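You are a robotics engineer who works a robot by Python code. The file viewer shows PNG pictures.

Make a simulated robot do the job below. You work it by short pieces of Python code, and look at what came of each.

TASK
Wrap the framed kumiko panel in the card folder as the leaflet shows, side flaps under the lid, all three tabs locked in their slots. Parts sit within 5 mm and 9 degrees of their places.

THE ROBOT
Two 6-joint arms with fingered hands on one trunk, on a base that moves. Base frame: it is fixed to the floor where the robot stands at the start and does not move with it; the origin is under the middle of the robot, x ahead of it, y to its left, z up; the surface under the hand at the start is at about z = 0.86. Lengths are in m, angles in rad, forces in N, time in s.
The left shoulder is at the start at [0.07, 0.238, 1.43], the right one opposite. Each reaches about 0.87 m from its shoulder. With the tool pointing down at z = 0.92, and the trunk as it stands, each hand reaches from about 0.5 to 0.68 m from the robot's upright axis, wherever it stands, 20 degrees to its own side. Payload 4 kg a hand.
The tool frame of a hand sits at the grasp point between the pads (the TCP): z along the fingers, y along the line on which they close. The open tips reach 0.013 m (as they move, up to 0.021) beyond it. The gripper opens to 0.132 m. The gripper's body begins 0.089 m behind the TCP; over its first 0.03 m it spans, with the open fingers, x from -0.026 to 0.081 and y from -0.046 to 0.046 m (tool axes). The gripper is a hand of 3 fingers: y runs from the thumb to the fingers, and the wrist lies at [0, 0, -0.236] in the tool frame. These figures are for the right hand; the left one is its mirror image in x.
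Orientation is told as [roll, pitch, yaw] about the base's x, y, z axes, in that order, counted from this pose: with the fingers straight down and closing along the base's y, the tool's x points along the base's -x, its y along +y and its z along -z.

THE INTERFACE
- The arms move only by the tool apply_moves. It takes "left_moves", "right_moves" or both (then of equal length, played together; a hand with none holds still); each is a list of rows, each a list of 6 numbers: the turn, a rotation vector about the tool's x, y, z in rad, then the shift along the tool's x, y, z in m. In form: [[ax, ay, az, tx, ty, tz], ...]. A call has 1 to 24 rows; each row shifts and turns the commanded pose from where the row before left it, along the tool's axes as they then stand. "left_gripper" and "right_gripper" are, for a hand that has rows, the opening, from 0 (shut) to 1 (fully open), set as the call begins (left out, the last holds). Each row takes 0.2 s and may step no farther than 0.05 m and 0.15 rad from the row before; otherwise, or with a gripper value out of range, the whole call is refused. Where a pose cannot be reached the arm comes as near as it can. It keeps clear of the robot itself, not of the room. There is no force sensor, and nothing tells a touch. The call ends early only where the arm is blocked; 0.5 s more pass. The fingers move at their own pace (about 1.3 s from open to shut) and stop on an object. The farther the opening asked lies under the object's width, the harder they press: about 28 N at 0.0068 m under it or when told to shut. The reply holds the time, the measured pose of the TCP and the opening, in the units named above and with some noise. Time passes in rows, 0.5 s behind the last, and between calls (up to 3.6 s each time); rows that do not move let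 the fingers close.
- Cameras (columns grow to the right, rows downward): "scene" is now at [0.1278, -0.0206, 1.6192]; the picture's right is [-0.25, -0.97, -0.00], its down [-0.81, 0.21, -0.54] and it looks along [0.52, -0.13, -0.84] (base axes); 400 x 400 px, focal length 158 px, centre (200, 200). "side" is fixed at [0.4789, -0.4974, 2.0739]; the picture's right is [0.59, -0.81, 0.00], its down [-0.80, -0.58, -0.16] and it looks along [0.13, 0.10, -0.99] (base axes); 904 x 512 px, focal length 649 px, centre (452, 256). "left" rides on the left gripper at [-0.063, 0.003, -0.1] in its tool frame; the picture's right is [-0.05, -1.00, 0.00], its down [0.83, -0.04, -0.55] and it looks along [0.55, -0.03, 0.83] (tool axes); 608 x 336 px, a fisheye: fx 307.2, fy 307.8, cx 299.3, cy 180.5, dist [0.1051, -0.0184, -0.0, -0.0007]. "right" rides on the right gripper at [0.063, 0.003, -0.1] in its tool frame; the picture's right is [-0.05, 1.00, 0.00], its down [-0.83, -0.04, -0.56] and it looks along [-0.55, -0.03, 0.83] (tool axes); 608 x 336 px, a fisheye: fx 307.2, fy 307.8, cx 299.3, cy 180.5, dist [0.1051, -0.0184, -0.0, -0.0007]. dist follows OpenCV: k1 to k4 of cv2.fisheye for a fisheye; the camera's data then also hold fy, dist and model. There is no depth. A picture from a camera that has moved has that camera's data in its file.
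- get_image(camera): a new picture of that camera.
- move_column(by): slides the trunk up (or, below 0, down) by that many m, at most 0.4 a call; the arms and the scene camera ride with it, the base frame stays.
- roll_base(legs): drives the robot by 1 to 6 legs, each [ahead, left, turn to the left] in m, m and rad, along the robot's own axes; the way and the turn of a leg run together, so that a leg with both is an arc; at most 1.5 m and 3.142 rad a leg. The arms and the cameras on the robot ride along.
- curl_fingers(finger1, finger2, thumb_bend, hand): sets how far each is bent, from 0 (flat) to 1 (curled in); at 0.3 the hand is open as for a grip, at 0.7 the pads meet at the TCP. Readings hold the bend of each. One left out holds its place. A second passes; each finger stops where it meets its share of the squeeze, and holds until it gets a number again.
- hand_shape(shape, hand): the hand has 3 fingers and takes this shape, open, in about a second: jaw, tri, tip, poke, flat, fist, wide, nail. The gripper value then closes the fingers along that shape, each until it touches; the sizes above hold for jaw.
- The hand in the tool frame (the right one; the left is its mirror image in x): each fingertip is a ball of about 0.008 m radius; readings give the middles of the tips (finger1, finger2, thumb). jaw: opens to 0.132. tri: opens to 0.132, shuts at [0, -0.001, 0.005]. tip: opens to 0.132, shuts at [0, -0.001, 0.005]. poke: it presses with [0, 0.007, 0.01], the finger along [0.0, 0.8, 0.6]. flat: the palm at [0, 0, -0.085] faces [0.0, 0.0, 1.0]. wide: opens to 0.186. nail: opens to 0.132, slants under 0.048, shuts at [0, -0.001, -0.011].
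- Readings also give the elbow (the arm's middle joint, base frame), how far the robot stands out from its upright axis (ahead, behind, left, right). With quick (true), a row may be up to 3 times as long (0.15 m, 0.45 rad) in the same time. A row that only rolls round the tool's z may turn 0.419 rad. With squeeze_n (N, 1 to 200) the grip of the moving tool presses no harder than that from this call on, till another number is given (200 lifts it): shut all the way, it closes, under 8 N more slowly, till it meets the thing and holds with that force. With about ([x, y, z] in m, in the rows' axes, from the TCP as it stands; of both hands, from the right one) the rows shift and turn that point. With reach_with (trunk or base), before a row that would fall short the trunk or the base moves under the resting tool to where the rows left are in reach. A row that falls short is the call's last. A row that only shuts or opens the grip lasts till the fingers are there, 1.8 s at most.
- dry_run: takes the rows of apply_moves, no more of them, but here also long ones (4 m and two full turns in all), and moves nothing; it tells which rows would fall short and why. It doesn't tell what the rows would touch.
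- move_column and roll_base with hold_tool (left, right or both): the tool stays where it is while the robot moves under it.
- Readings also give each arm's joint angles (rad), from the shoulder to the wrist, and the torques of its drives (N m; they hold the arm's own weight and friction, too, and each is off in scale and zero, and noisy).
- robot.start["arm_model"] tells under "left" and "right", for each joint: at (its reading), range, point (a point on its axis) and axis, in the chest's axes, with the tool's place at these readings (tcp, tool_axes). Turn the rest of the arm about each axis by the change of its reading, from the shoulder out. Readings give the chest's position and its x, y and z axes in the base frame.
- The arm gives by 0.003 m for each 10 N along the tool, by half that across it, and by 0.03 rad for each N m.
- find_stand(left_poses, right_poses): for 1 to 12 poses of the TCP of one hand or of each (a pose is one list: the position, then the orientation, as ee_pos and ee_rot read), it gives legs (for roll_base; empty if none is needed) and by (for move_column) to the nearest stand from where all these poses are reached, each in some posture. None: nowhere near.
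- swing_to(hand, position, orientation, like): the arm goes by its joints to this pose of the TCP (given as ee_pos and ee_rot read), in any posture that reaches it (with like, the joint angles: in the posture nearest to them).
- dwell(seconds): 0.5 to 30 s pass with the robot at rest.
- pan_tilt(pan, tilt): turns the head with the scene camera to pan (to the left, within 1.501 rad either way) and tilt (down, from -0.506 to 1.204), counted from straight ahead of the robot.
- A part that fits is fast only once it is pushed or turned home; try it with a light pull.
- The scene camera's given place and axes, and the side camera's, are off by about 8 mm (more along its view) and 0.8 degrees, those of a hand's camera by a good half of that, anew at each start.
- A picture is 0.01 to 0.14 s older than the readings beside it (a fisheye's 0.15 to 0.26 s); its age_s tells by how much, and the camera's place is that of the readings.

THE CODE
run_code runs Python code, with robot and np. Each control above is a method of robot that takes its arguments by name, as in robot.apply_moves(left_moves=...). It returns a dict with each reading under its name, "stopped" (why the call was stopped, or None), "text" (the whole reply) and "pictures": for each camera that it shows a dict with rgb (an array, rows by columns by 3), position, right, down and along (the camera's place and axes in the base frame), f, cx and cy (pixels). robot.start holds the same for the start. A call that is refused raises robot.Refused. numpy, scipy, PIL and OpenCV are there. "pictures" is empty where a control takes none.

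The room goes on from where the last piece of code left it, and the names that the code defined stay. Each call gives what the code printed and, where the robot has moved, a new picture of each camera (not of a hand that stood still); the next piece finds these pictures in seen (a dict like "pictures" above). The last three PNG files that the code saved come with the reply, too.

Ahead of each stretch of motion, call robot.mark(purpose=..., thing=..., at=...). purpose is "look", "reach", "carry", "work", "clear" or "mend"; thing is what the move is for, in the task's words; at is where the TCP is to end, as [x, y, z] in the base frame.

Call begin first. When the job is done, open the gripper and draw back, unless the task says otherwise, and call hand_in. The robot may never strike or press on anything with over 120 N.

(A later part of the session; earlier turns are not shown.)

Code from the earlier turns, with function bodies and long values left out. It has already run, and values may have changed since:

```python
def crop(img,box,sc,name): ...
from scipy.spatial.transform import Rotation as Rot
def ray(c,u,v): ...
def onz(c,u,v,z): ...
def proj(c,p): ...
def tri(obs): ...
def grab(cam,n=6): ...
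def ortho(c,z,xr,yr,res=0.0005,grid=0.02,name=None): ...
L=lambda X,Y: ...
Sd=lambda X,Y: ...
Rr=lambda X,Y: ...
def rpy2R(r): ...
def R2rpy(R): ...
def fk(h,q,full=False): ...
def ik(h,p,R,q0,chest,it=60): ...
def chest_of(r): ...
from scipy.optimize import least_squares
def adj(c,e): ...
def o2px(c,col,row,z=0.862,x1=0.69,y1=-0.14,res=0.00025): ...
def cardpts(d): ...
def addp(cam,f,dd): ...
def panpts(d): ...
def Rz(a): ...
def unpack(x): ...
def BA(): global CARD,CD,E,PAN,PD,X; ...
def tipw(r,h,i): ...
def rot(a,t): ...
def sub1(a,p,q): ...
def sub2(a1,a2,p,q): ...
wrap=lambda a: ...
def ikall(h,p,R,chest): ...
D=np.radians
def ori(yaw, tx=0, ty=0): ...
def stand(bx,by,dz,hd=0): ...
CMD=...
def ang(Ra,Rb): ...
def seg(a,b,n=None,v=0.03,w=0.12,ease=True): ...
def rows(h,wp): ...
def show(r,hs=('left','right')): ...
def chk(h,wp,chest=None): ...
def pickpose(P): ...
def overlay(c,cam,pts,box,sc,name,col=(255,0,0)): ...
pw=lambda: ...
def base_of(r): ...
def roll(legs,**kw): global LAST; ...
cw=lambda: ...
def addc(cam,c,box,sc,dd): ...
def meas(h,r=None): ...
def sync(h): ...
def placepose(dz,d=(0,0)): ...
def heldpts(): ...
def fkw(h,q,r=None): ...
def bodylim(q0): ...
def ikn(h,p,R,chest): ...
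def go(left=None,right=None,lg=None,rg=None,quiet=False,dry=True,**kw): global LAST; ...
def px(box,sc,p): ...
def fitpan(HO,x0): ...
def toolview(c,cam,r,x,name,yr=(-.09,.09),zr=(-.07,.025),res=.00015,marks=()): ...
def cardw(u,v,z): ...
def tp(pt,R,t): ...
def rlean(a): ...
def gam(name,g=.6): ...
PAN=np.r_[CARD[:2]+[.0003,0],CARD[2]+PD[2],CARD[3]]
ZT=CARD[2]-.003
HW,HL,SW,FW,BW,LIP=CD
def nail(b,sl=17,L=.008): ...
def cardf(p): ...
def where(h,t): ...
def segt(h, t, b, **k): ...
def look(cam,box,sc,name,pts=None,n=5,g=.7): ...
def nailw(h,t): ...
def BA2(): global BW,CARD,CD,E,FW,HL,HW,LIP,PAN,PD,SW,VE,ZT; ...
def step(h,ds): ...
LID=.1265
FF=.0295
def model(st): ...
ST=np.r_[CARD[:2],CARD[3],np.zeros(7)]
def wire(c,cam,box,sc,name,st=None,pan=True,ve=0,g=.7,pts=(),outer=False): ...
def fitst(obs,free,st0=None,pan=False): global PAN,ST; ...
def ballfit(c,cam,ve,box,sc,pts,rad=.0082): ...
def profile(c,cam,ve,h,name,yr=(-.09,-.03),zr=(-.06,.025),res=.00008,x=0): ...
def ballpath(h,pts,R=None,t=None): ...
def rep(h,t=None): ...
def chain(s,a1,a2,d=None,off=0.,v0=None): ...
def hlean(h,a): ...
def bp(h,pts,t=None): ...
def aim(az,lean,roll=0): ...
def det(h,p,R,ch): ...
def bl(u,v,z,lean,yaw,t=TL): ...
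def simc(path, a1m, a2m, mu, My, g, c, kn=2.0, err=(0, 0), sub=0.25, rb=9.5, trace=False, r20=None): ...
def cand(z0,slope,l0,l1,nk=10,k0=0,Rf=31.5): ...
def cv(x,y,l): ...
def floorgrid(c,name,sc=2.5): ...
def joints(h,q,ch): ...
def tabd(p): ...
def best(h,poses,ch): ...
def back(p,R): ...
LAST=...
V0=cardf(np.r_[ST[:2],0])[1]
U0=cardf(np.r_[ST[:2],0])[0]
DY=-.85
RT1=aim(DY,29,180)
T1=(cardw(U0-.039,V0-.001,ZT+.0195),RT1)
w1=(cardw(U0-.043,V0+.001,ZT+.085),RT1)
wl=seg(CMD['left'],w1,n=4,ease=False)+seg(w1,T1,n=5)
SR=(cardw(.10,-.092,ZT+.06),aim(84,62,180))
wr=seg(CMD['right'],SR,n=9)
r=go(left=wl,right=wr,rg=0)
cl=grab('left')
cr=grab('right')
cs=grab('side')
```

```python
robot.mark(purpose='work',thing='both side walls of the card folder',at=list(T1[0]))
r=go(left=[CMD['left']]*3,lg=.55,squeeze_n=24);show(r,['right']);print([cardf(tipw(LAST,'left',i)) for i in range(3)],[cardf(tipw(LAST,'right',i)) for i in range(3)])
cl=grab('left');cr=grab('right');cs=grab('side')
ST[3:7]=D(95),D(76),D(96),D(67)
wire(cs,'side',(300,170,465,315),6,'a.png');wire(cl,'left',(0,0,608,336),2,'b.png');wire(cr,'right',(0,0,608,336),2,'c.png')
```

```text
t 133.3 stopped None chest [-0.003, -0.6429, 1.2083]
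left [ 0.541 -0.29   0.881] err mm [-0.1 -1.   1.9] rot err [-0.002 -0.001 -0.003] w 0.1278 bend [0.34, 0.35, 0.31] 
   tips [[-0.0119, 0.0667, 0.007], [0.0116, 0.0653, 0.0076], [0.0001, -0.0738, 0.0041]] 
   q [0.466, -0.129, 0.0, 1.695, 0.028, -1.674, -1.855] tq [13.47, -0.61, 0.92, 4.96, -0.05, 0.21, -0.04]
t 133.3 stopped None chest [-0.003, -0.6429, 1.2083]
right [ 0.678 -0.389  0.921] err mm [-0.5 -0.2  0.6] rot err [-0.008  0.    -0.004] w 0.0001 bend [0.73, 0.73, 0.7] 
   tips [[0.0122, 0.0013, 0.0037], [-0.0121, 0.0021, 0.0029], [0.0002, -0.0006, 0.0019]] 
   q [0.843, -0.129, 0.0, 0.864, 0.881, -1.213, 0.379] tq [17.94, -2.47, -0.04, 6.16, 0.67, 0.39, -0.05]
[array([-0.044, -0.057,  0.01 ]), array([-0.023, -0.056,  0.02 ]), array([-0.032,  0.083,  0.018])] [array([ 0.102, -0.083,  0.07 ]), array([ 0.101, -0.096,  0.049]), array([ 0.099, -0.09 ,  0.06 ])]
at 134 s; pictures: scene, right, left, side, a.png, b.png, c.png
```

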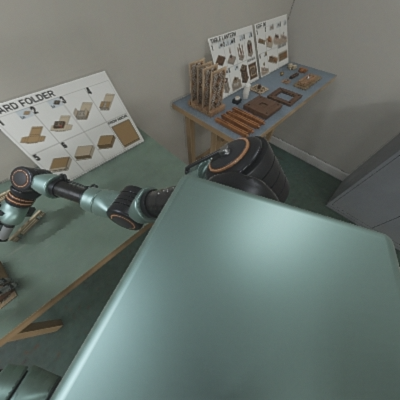

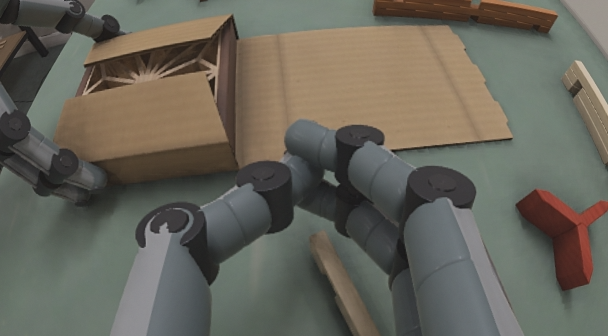

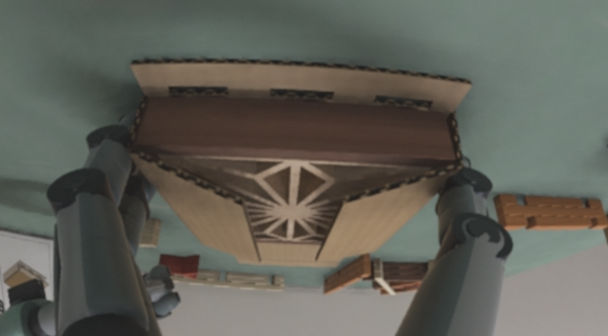

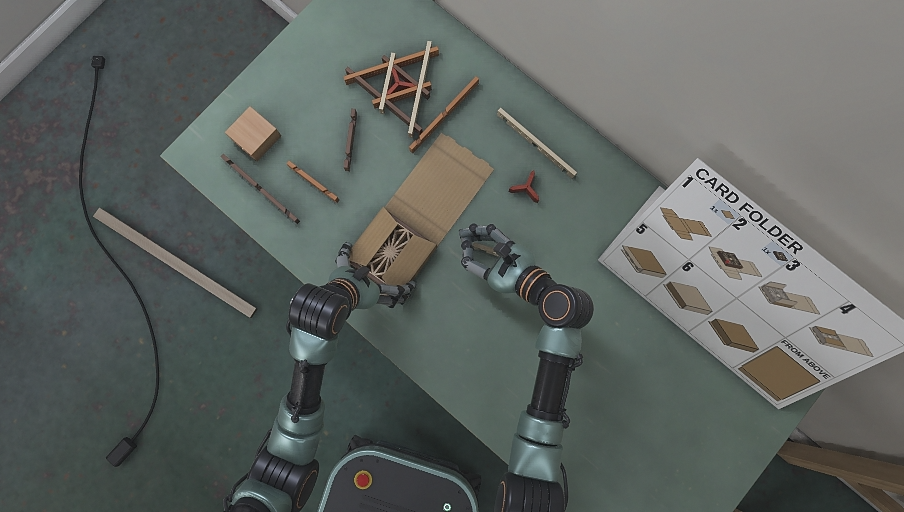

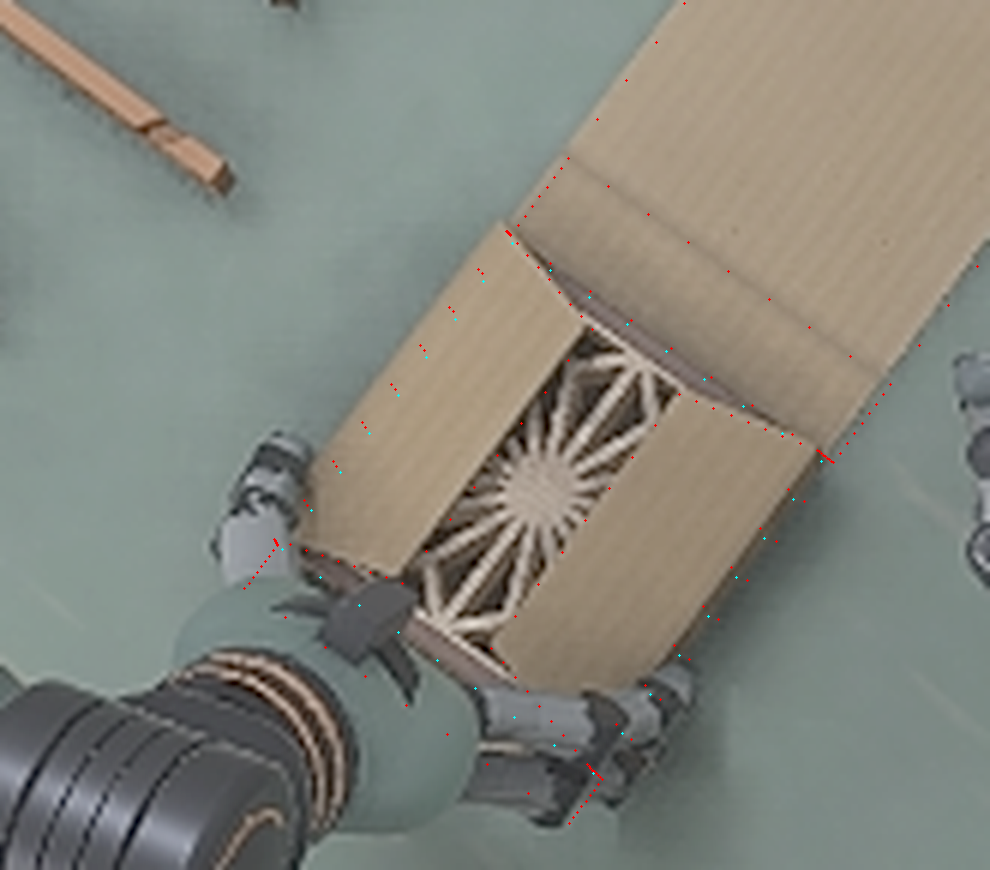

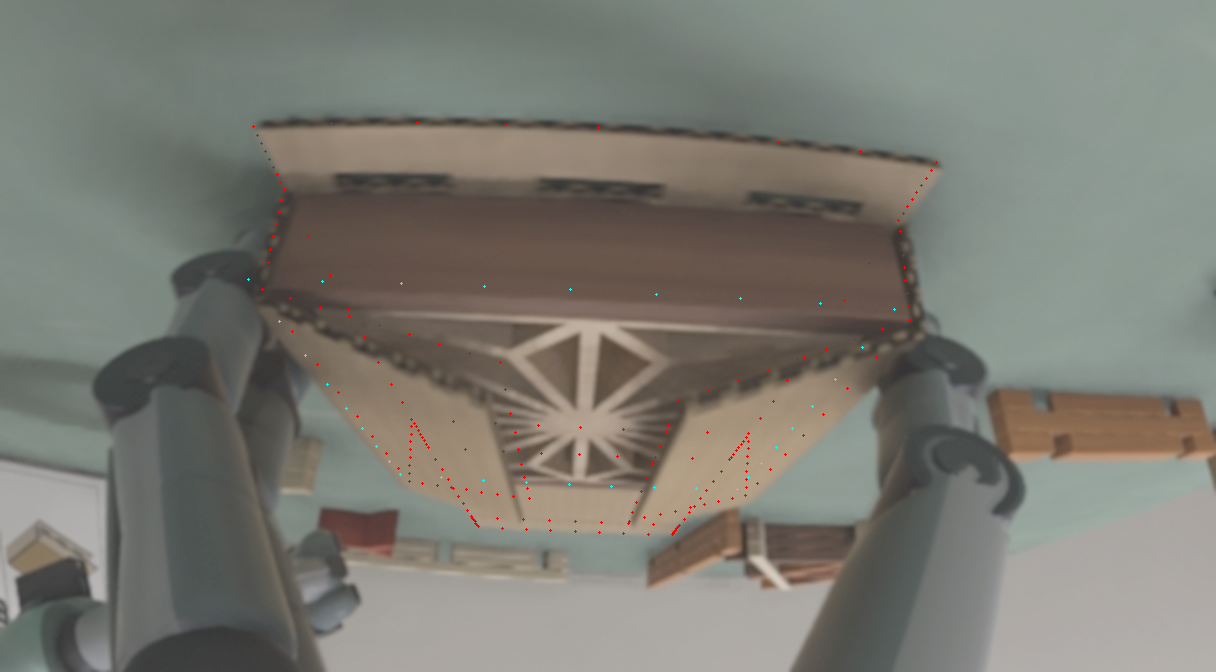

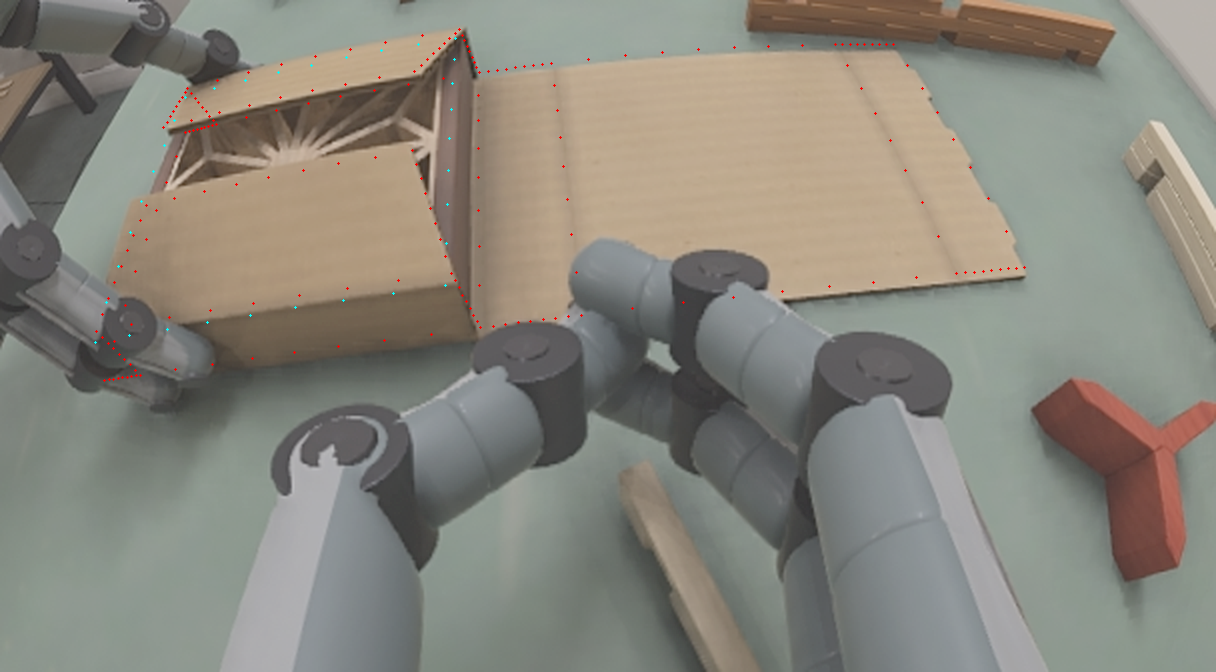

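```python
ST[1]+=.002;PAN[1]+=.004
pT,RT=CMD['left'];STT=ST.copy();PANT=PAN.copy();ML0=meas('left')
up=(pT+Rz(CARD[3])@[-.012,0,.072],RT)
wl=[(pT+[0,0,.004],RT),(pT+[0,0,.012],RT)]+seg((pT+[0,0,.012],RT),up,n=5)
SR=(cardw(.098,-.086,ZT+.040),aim(84,62,180));wr=seg(CMD['right'],SR,n=7)
chk('left',wl);chk('right',wr)
robot.mark(purpose='work',thing='card folder, lifted to get under its lid',at=list(up[0]))
r=go(left=wl,right=wr,rg=.04);print([cardf(tipw(LAST,'left',i)) for i in range(3)],[cardf(tipw(LAST,'right',i)) for i in range(3)])
cl=grab('left');cr=grab('right');cs=grab('side')
crop(cs['rgb'],(300,120,520,320),4.5,'a.png');crop(cl['rgb'],(0,0,608,336),2,'b.png');crop(cr['rgb'],(0,0,608,336),2,'c.png')
```

```text
left 7 margins [0.09, 0.09, 0.1, 0.1, 0.11, 0.11, 0.12]
right 7 margins [0.23, 0.22, 0.22, 0.22, 0.22, 0.22, 0.22]
t 136.1 stopped None chest [-0.0014, -0.6417, 1.2092]
left [ 0.53  -0.289  0.952] err mm [0.3 0.2 0.5] rot err [-0.004  0.003 -0.002] w 0.1233 bend [0.36, 0.36, 0.32] 
   tips [[-0.0114, 0.0644, 0.0069], [0.0123, 0.0622, 0.0068], [0.0005, -0.0758, 0.0027]] 
   q [0.567, -0.131, 0.0, 1.799, 0.026, -1.881, -1.836] tq [15.87, -1.14, 0.87, 5.48, 0.37, 0.53, -0.05]
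right [ 0.676 -0.381  0.901] err mm [-0.8  1.1  1. ] rot err [-0.008  0.    -0.004] w 0.0054 bend [0.69, 0.69, 0.68] 
   tips [[0.0116, 0.0093, 0.0049], [-0.0119, 0.0104, 0.0054], [-0.0001, -0.0128, 0.0038]] 
   q [0.845, -0.138, 0.0, 0.796, 0.895, -1.166, 0.326] tq [17.24, -2.58, 0.07, 6.77, 0.6, 0.29, -0.01]
[array([-0.055, -0.054,  0.081]), array([-0.034, -0.052,  0.092]), array([-0.044,  0.086,  0.09 ])] [array([ 0.108, -0.076,  0.049]), array([ 0.108, -0.087,  0.028]), array([ 0.085, -0.08 ,  0.039])]
at 136 s; pictures: scene, right, left, side, a.png, b.png, c.png
```

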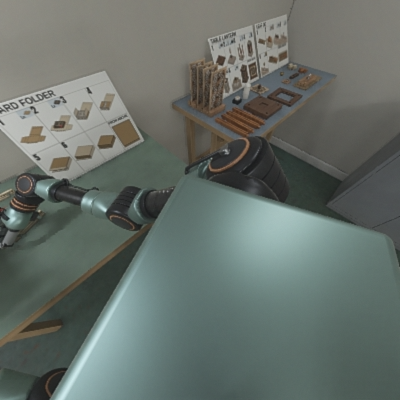

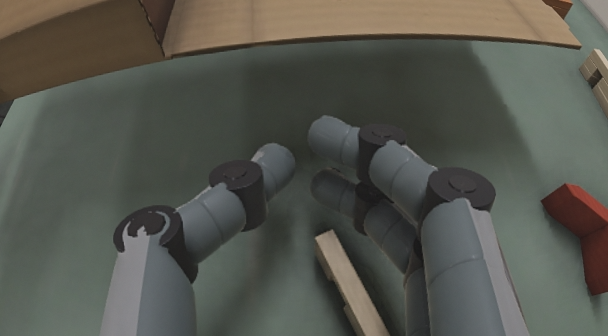

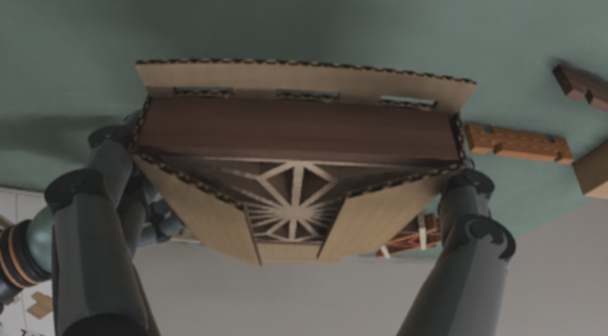

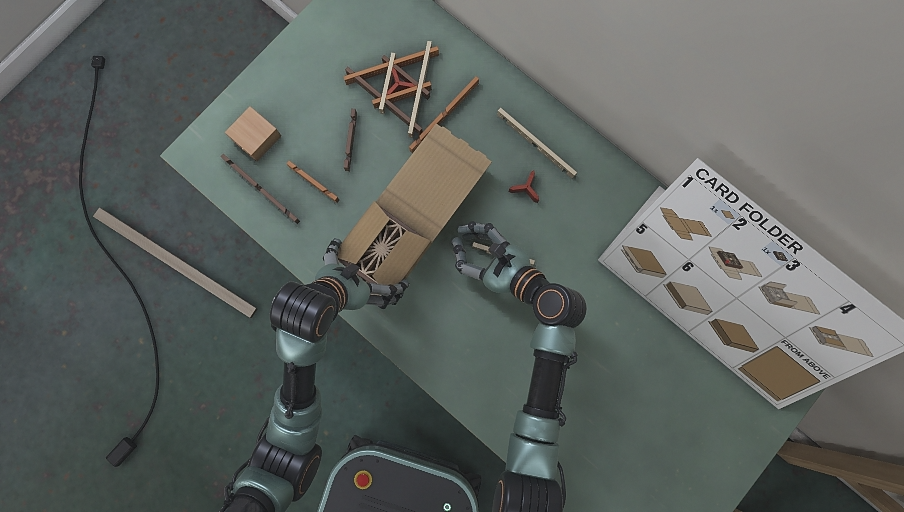

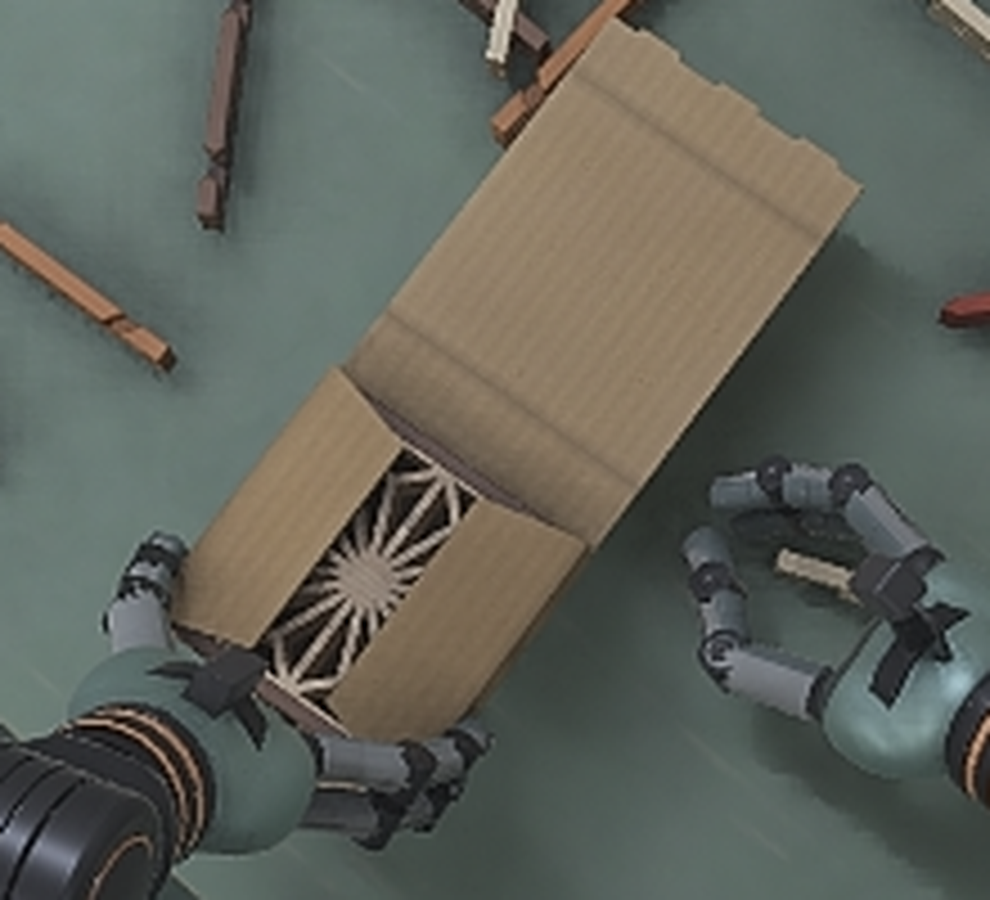

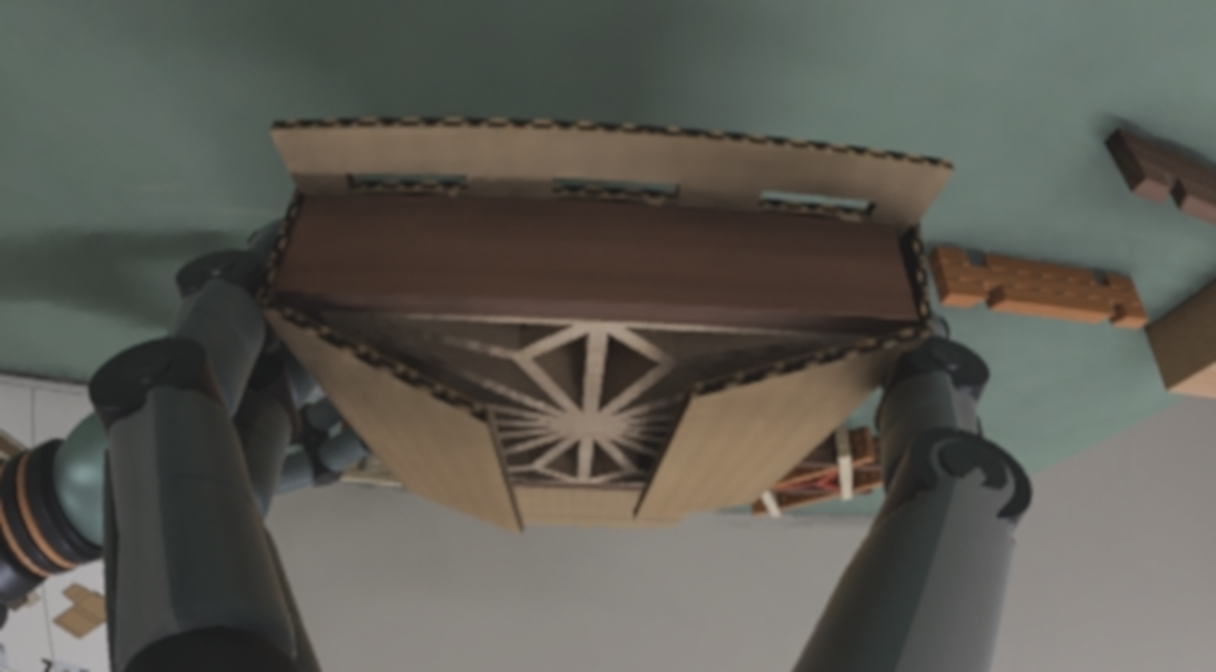

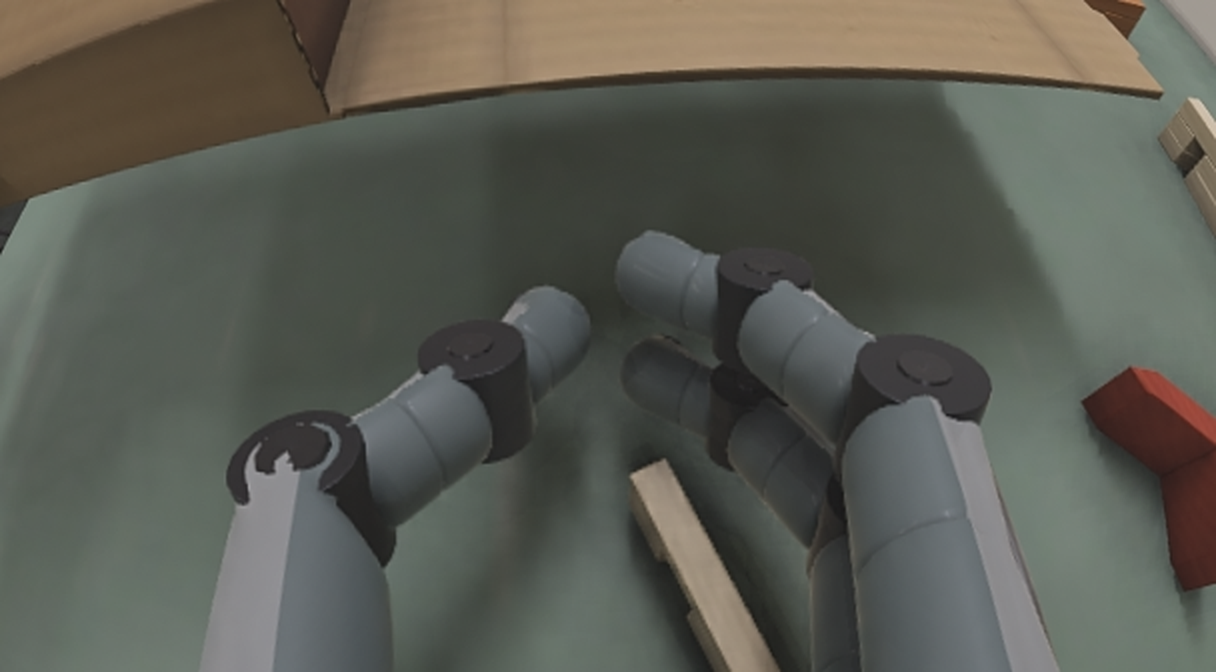

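```python
def ontool(c,cam,X,Y,x,r=None):
    p,R=meas(cam,r);ca=adj(c,E[cam]);d=ray(ca,*px((0,0),2,(X,Y)));o=R.T@(ca['position']-p);d=R.T@d;return o+d*(x-o[0])/d[0]
print('thumb DIP',ontool(cr,'right',470,345,.009),'PIP',ontool(cr,'right',292,440,.0105))
print('finger DIP',ontool(cr,'right',765,266,.021),'PIP',ontool(cr,'right',925,368,.0225))
def fit6(obs,free,st0=None,z0=0.,pr=.3):
    """card pose with height, pitch and roll as well"""
    st0=np.array(ST if st0 is None else st0);hv=[o for o in obs if o[0]!='side'];nf=len(free)
    def mk(x):
        st=st0.copy();st[free]=x[:nf];P=model(st);c0=np.r_[st[:2],CARD[2]];Q=Rot.from_rotvec([x[nf+1],x[nf+2],0]).as_matrix()
        return st,{k:c0+Q@(p-c0)+[0,0,x[nf]] for k,p in P.items()}
    def f(x):
        st,P=mk(x);V=x[nf+3:].reshape(-1,6);r=[];i=0
        for cam,c,box,sc,dd in obs:
            ve=0
            if cam!='side': ve=V[i];i+=1
            ca=adj(c,E[cam]+ve)
            for k,p in dd.items(): r+=list((proj(ca,P[k])-px(box,sc,p))/.5)
        return np.r_[r,(V/np.array([.001]*3+[.003]*3)).ravel(),(x[:nf]-st0[free])/3,x[nf+1:nf+3]/pr]
    o=least_squares(f,np.r_[st0[free],z0,0,0,np.zeros(6*len(hv))]);st,P=mk(o.x);n=2*sum(len(o_[4]) for o_ in obs)
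    print('centre',cardf(np.r_[st[:2],0])[:2],'yaw',np.degrees(st[2]-CARD[3]).round(2),'angles',np.degrees(st[3:]).round(1),'lift',o.x[nf].round(4),'roll,pitch',np.degrees(o.x[nf+1:nf+3]).round(2),'\nres',(o.fun[:n]/2).round(1))
    return st,P
st,P=fit6([('left',cl,(0,0),2,{'lipR':(273,129),'lipL':(953,167),'s3':(407,184),'s2':(617,189),'s1':(817,203)}),
 ('right',cr,(0,0),2,{'bR':(338,108),'cR':(506,87),'dR':(1082,83),'eR':(1160,91)}),
 ('side',cs,(300,120),4.5,{'cL':(388,312),'cR':(636,492),'dL':(574,72),'dR':(822,246),'eL':(615,16),'eR':(862,188),'bR':(594,548)})],[0,1,2,7,8],z0=.07)
print({k:cardf(P[k]) for k in ('bR','cR','dR')})
```

```text
thumb DIP [ 0.009 -0.019 -0.02 ] PIP [ 0.011 -0.039 -0.044]
finger DIP [ 0.021  0.027 -0.02 ] PIP [ 0.022  0.038 -0.049]
centre [-0.006  0.017] yaw -0.99 angles [95.  76.  96.  67.  -3.1  1.4  0. ] lift 0.0711 roll,pitch [-0.77 -0.2 ] 
res [-0.5  0.5  0.1  0.1  1.1 -0.8 -0.4 -0.2 -0.1  0.2  0.3 -0.3 -0.2  0.1 -0.6 -0.5  0.5  0.4 -0.4 -0.1  1.1 -0.3 -0.6  0.   0.4 -0.2 -0.4  0.3  0.8  0.2  0.2
  0.9]
{'bR': array([ 0.056, -0.048,  0.075]), 'cR': array([ 0.087, -0.048,  0.074]), 'dR': array([ 0.213, -0.05 ,  0.07 ])}
at 136 s; pictures: none, as the robot has not moved
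```

```python
def handpts(tips=None):
    ch_=[[(0,-.0128,.0038),(0,-.021,-.02),(0,-.039,-.045),(0,-.028,-.09)]]+[[(s,.0098,.005),(s,.023,-.02),(s,.038,-.047),(s,.028,-.09)] for s in (.012,-.012)]
    o=[]
    for c in ch_:
        c=np.array(c)
        for i in range(3):
            for t in np.linspace(0,1,8): o.append(np.r_[c[i]+(c[i+1]-c[i])*t,.0083+.001*min(1,i+t)])
    return np.array(o)
HP=handpts()
def lidgeo(a1,a2):
    e1=np.array([np.cos(D(a1)),np.sin(D(a1))]);e2=np.array([np.cos(D(a1+a2)),np.sin(D(a1+a2))]);return e1,e2,BW*e1
def gap(q,R,a1,a2):
    """q: TCP relative to (B1 crease, lid's right edge), card axes; distance of hand to back wall and lid"""
    Q=q+HP[:,:3]@R.T;e1,e2,C=lidgeo(a1,a2);X=Q[:,[0,2]];dv=np.minimum(Q[:,1],0)
    s=np.clip(X@e1,0,BW);d1=np.linalg.norm(X-s[:,None]*e1,axis=1);s=np.clip((X-C)@e2,0,LID+FF);d2=np.linalg.norm(X-C-s[:,None]*e2,axis=1)
    g=np.hypot(np.minimum(d1,d2),dv)-HP[:,3]-.0013;return g.min(),g.argmin()
def stub(a1,a2,d,ins,R):
    e1,e2,C=lidgeo(a1,a2);n=np.array([e2[1],-e2[0]]);f=lambda o:np.insert(C+d*e2+o*n,1,ins)
    o=.07
    while gap(f(o),R,a1,a2)[0]>0 and o>0:o-=.0002
    return f(o),o,gap(f(o),R,a1,a2)[1]
Wc=Rz(CARD[3])
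for a1,a2,d in [(0,0,.022),(20,2,.02),(45,5,.016),(70,7,.012),(90,8,.012),(92,20,.035),(90,35,.05),(88,47,.058),(88,65,.06),(90,90,.06)]:
    print(a1,a2,d,[(np.round(x[0],4),round(x[1],4),x[2]) for x in [stub(a1,a2,d,.010,Wc.T@aim(85,62,180))]])
```

```text
0 0 0.022 [(array([ 0.053,  0.01 , -0.03 ]), 0.0298, np.int64(31))]
20 2 0.02 [(array([ 0.058,  0.01 , -0.006]), 0.026, np.int64(7))]
45 5 0.016 [(array([0.057, 0.01 , 0.013]), 0.0324, np.int64(9))]
70 7 0.012 [(array([0.046, 0.01 , 0.033]), 0.0332, np.int64(9))]
90 8 0.012 [(array([0.028, 0.01 , 0.047]), 0.0298, np.int64(7))]
92 20 0.035 [(array([0.011, 0.01 , 0.073]), 0.0266, np.int64(6))]
90 35 0.05 [(array([-0.01 ,  0.01 ,  0.085]), 0.0228, np.int64(5))]
88 47 0.058 [(array([-0.026,  0.01 ,  0.086]), 0.0196, np.int64(5))]
88 65 0.06 [(array([-0.045,  0.01 ,  0.073]), 0.0168, np.int64(0))]
90 90 0.06 [(array([-0.06 ,  0.01 ,  0.053]), 0.0224, np.int64(48))]
at 136 s; pictures: none, as the robot has not moved
```

```python
RS=aim(84,62,180);pU=CMD['left'][0]
def boxL(u,v,z): return (pU+Wc@[u+.006,v-.017,z-.072],RT)
def stubW(q,u,v,z,R=None): return (cardw(u+HL+q[0],v-HW-.0012+q[1],ZT+z+.0017+q[2]),RS if R is None else R)
wl=[boxL(-.009,.014,.072),boxL(-.013,.009,.072),boxL(-.016,.005,.072),boxL(-.017,.003,.070)]
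wr=[(cardw(.099,-.079,ZT+.039),RS),(cardw(.099,-.067,ZT+.039),RS),(cardw(.099,-.055,ZT+.039),RS),(cardw(.099,-.051,ZT+.0395),RS)]
for a1,a2,d,bu,sz in [(9,1,.021,-.019,.0405),(20,2,.02,-.021,.0415),(32,3.5,.018,-.021,.0425),(45,5,.016,-.019,.0435),(58,6,.014,-.015,.0445),(69,7,.012,-.009,.0455),(77,7.5,.012,-.003,.046),(83,8,.012,0,.046),(87,8,.012,0,.046),(89,8,.012,0,.046)]:
    q,o,i=stub(a1,a2,d,.010,Wc.T@RS);bz=max(0,sz-.0017-q[2]) if a1<86 else -.0005
    wl.append(boxL(bu,.002,bz));wr.append(stubW(q,bu,.002,max(bz,0)));print(a1,round(bz,4),cardf(wr[-1][0]))
chk('left',wl);chk('right',wr)
robot.mark(purpose='work',thing='back wall and lid of the card folder',at=list(wr[-1][0]))
r=go(left=wl,right=wr);print([cardf(tipw(LAST,'left',i)) for i in range(3)],[cardf(tipw(LAST,'right',i)) for i in range(3)])
cl=grab('left');cr=grab('right');cs=grab('side')
ST[:2]=cardw(0,.002,0)[:2];PAN[:2]=cardw(-.001,.001,0)[:2];ST[7:9]=D(89),D(8)
wire(cs,'side',(300,160,475,325),5.5,'a.png');wire(cl,'left',(0,0,608,336),2,'b.png');wire(cr,'right',(0,0,608,336),2,'c.png')
```

```text
9 0.0553 [ 0.1   -0.053  0.041]
20 0.0462 [ 0.1   -0.053  0.042]
32 0.0386 [ 0.101 -0.053  0.042]
45 0.029 [ 0.102 -0.053  0.044]
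58 0.019 [ 0.102 -0.053  0.045]
69 0.0114 [ 0.101 -0.053  0.045]
77 0.0053 [ 0.101 -0.053  0.046]
83 0.0009 [ 0.099 -0.053  0.046]
87 -0.0005 [ 0.095 -0.053  0.047]
89 -0.0005 [ 0.093 -0.053  0.048]
left 14 margins [0.1, 0.08, 0.06, 0.05, 0.04, 0.03, 0.03, 0.03, 0.03, 0.03, 0.03, 0.03, 0.03, 0.03]
right 14 margins [0.21, 0.21, 0.2, 0.2, 0.2, 0.2, 0.2, 0.21, 0.2, 0.2, 0.2, 0.2, 0.18, 0.18]
t 139.4 stopped None chest [-0.002, -0.6431, 1.209]
left [ 0.536 -0.303  0.882] err mm [-0.1  1.   2.8] rot err [-0.001  0.003 -0.003] w 0.1223 bend [0.37, 0.37, 0.32] 
   tips [[-0.0124, 0.0622, 0.0077], [0.0115, 0.0611, 0.0066], [0.0002, -0.0781, 0.0017]] 
   q [0.445, -0.171, 0.0, 1.728, -0.016, -1.689, -1.864] tq [11.69, -1.88, 0.93, 3.65, 0.38, 0.02, -0.03]
right [ 0.672 -0.349  0.908] err mm [ 1.7 -0.1 -0.2] rot err [-0.008 -0.    -0.004] w 0.0049 bend [0.69, 0.69, 0.69] 
   tips [[0.0116, 0.0093, 0.0049], [-0.0122, 0.0111, 0.0047], [-0.0001, -0.0129, 0.0046]] 
   q [0.901, -0.19, 0.0, 0.71, 0.864, -1.114, 0.332] tq [17.54, -4.17, 0.16, 6.67, 0.68, -0.01, 0.04]
[array([-0.05 , -0.066,  0.009]), array([-0.029, -0.065,  0.022]), array([-0.039,  0.074,  0.02 ])] [array([ 0.105, -0.044,  0.056]), array([ 0.105, -0.056,  0.035]), array([ 0.082, -0.048,  0.046])]
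at 139 s; pictures: scene, right, left, side, a.png, b.png, c.png
```

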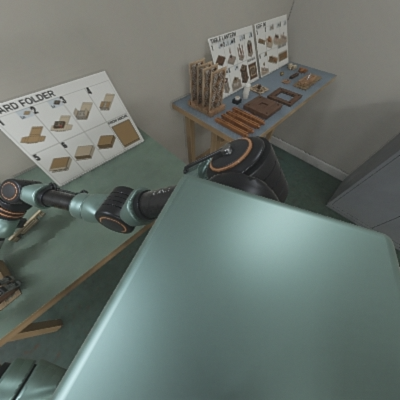

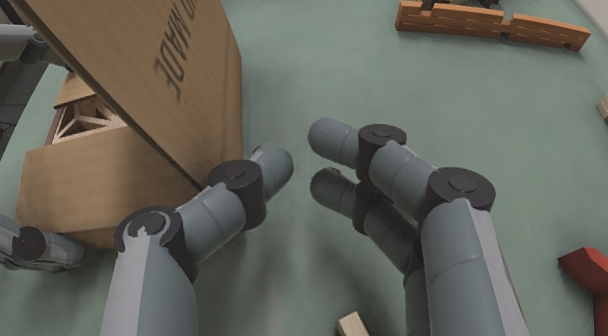

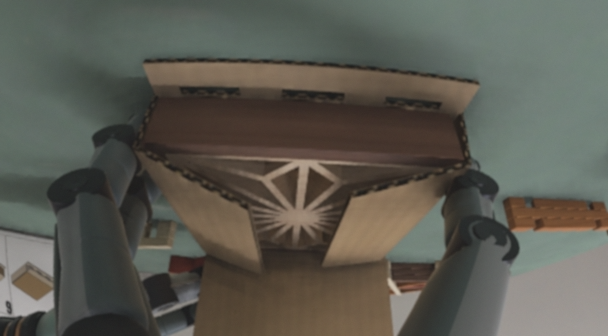

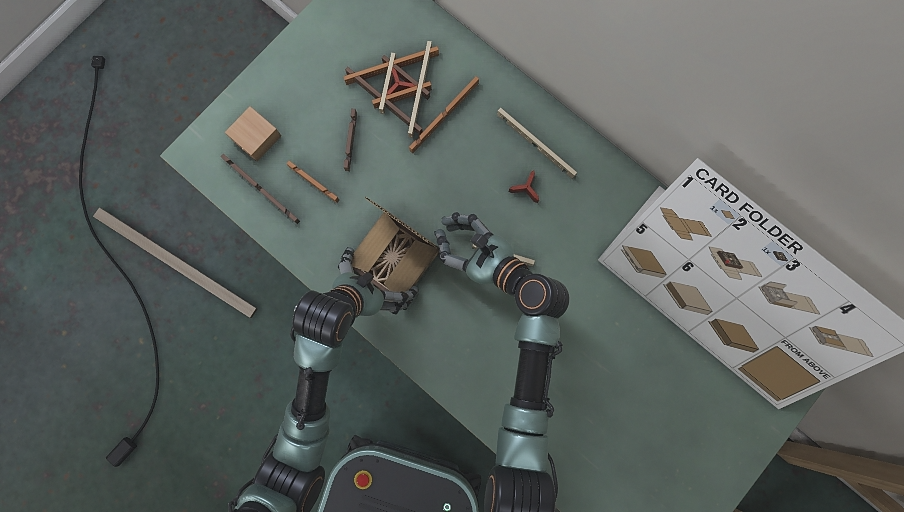

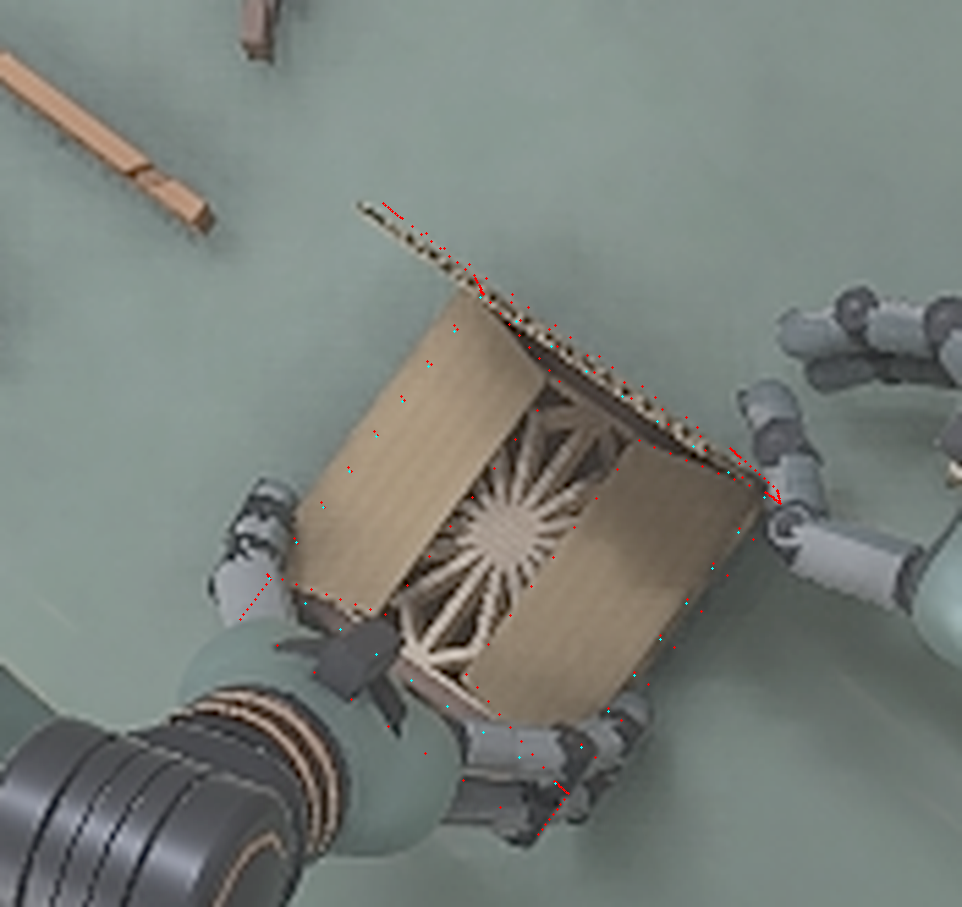

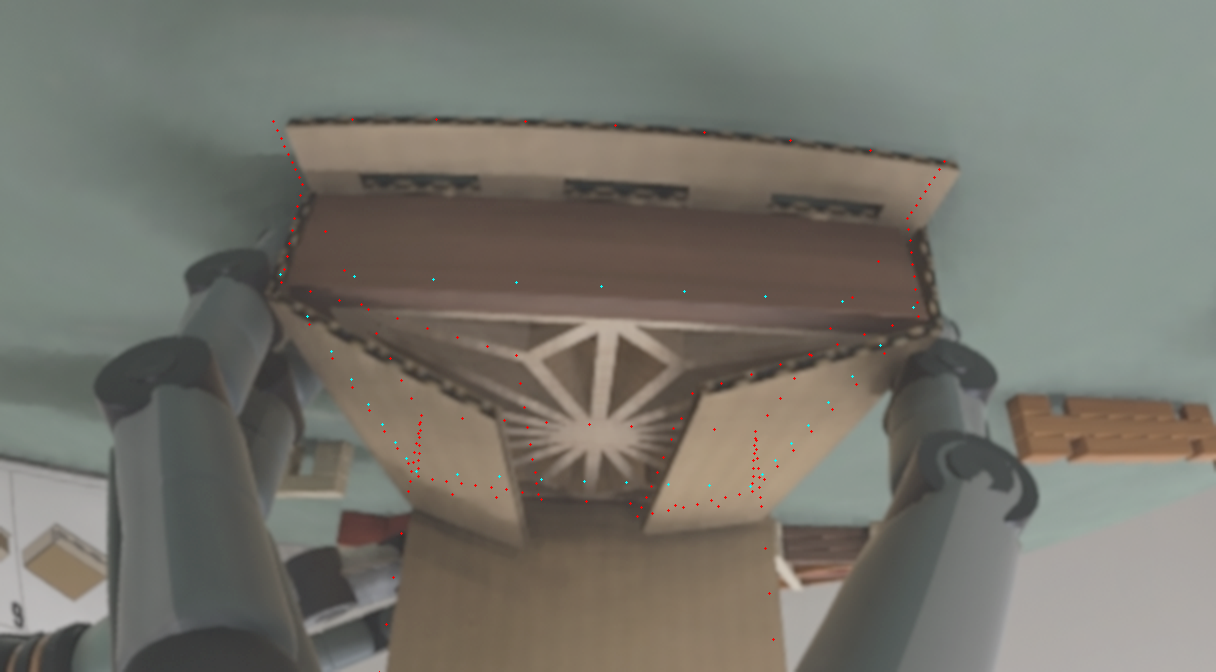

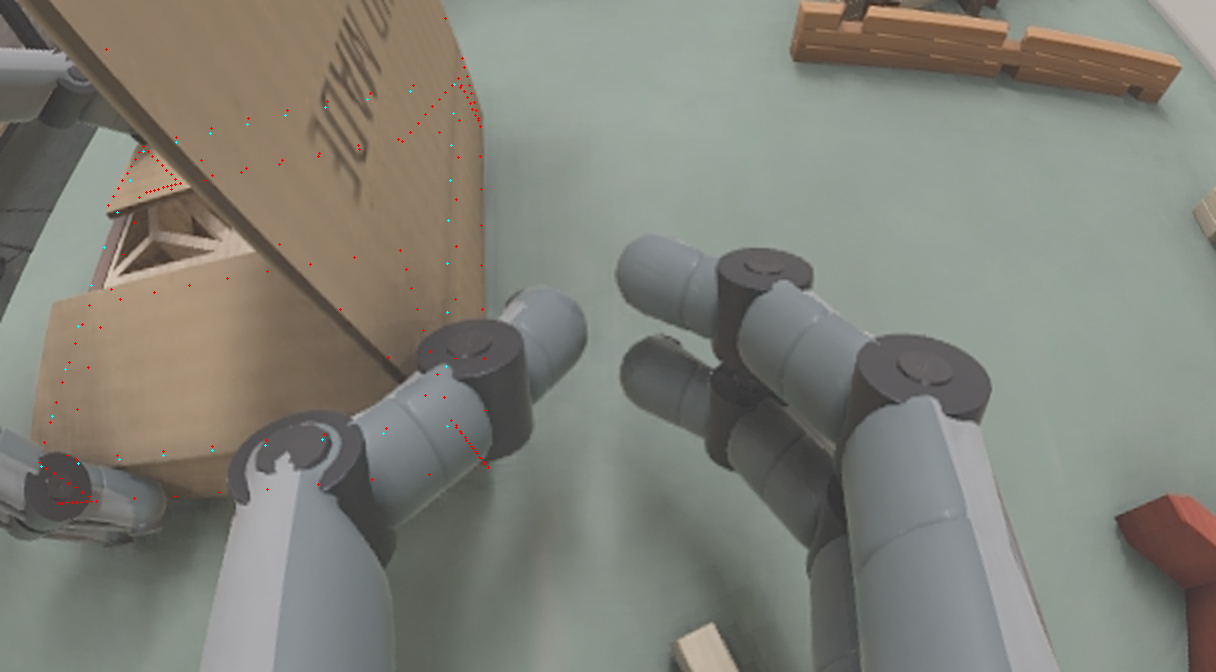

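```python
st,P=fit6([('left',cl,(0,0),2,{'lipR':(288,125),'lipL':(958,167),'s3':(420,184),'s2':(626,191),'s1':(826,207),'RN':(497,408),'RF':(523,546),'LN':(700,388),'LF':(645,530),'RmN':(279,290),'LmN':(933,321)}),
 ('right',cr,(0,0),2,{'RN_o':(52,302),'LN_o':(108,213),'bL_o':(482,118)}),
 ('side',cs,(300,160),5.5,{'eL':(360,206),'RF_o':(628,447),'LF_o':(544,380),'RN_o':(461,677),'LN_o':(376,613)})],[0,1,2,3,4,5,6,8],pr=.01)
ST=st;U0,V0=cardf(np.r_[ST[:2],0])[:2];DY=np.degrees(ST[2]-CARD[3])
wr=[]
for a1,a2,d,az,ins in [(90,13,.02,85,.010),(91,20,.028,86,.010),(91,27,.035,87,.011),(91,34,.041,88,.012),(91,40,.046,89,.013),(90,44,.049,90,.014)]:
    R_=aim(az,62,180);q,o,i=stub(a1,a2,d,ins,Wc.T@R_);wr.append(stubW(q,U0,V0,0,R_));print(a1,a2,cardf(wr[-1][0]),i)
chk('right',wr)
robot.mark(purpose='work',thing='lid of the card folder',at=list(wr[-1][0]))
r=go(right=wr)
cl=grab('left');cr=grab('right');cs=grab('side')
ST[7:9]=D(90),D(44)
wire(cs,'side',(300,160,475,325),5.5,'a.png');wire(cl,'left',(0,0,608,336),2,'b.png');wire(cr,'right',(0,0,608,336),2,'c.png')
```

```text
centre [-0.001  0.006] yaw -0.82 angles [88.4 70.4 98.  69.  89.   6.   0. ] lift 0.0039 roll,pitch [ 0.02 -3.12] 
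res [-0.2  0.7  0.2  0.9  0.7 -0.9  0.1 -0.5 -0.9 -0.3 -0.1  0.9  2.3 -0.3  0.6 -0.7 -1.5  0.1 -1.  -0.4 -0.2  0.2  0.5  0.4 -0.3 -1.1 -0.5  0.3 -0.3 -0.2  1.5
 -0.9  0.4 -0.   0.4  0.7 -0.4  0.6]
90 13 [ 0.086 -0.049  0.059] 6
91 20 [ 0.077 -0.049  0.068] 6
91 27 [ 0.067 -0.048  0.075] 6
91 34 [ 0.057 -0.047  0.079] 6
91 40 [ 0.047 -0.046  0.081] 5
90 44 [ 0.043 -0.045  0.082] 0
right 6 margins [0.16, 0.15, 0.13, 0.12, 0.1, 0.1]
t 141.1 stopped None chest [-0.0021, -0.643, 1.209]
right [ 0.622 -0.342  0.942] err mm [ 1.1  0.4 -0.2] rot err [-0.007 -0.005 -0.003] w 0.0058 bend [0.69, 0.69, 0.68] 
   tips [[0.0116, 0.0093, 0.0049], [-0.0122, 0.0111, 0.0047], [-0.0005, -0.0115, 0.0042]] 
   q [0.796, -0.243, 0.0, 0.993, 0.794, -1.307, 0.419] tq [16.21, -4.06, -0.12, 5.85, 0.65, 0.1, -0.05]
at 141 s; pictures: scene, right, side, a.png, b.png, c.png
```

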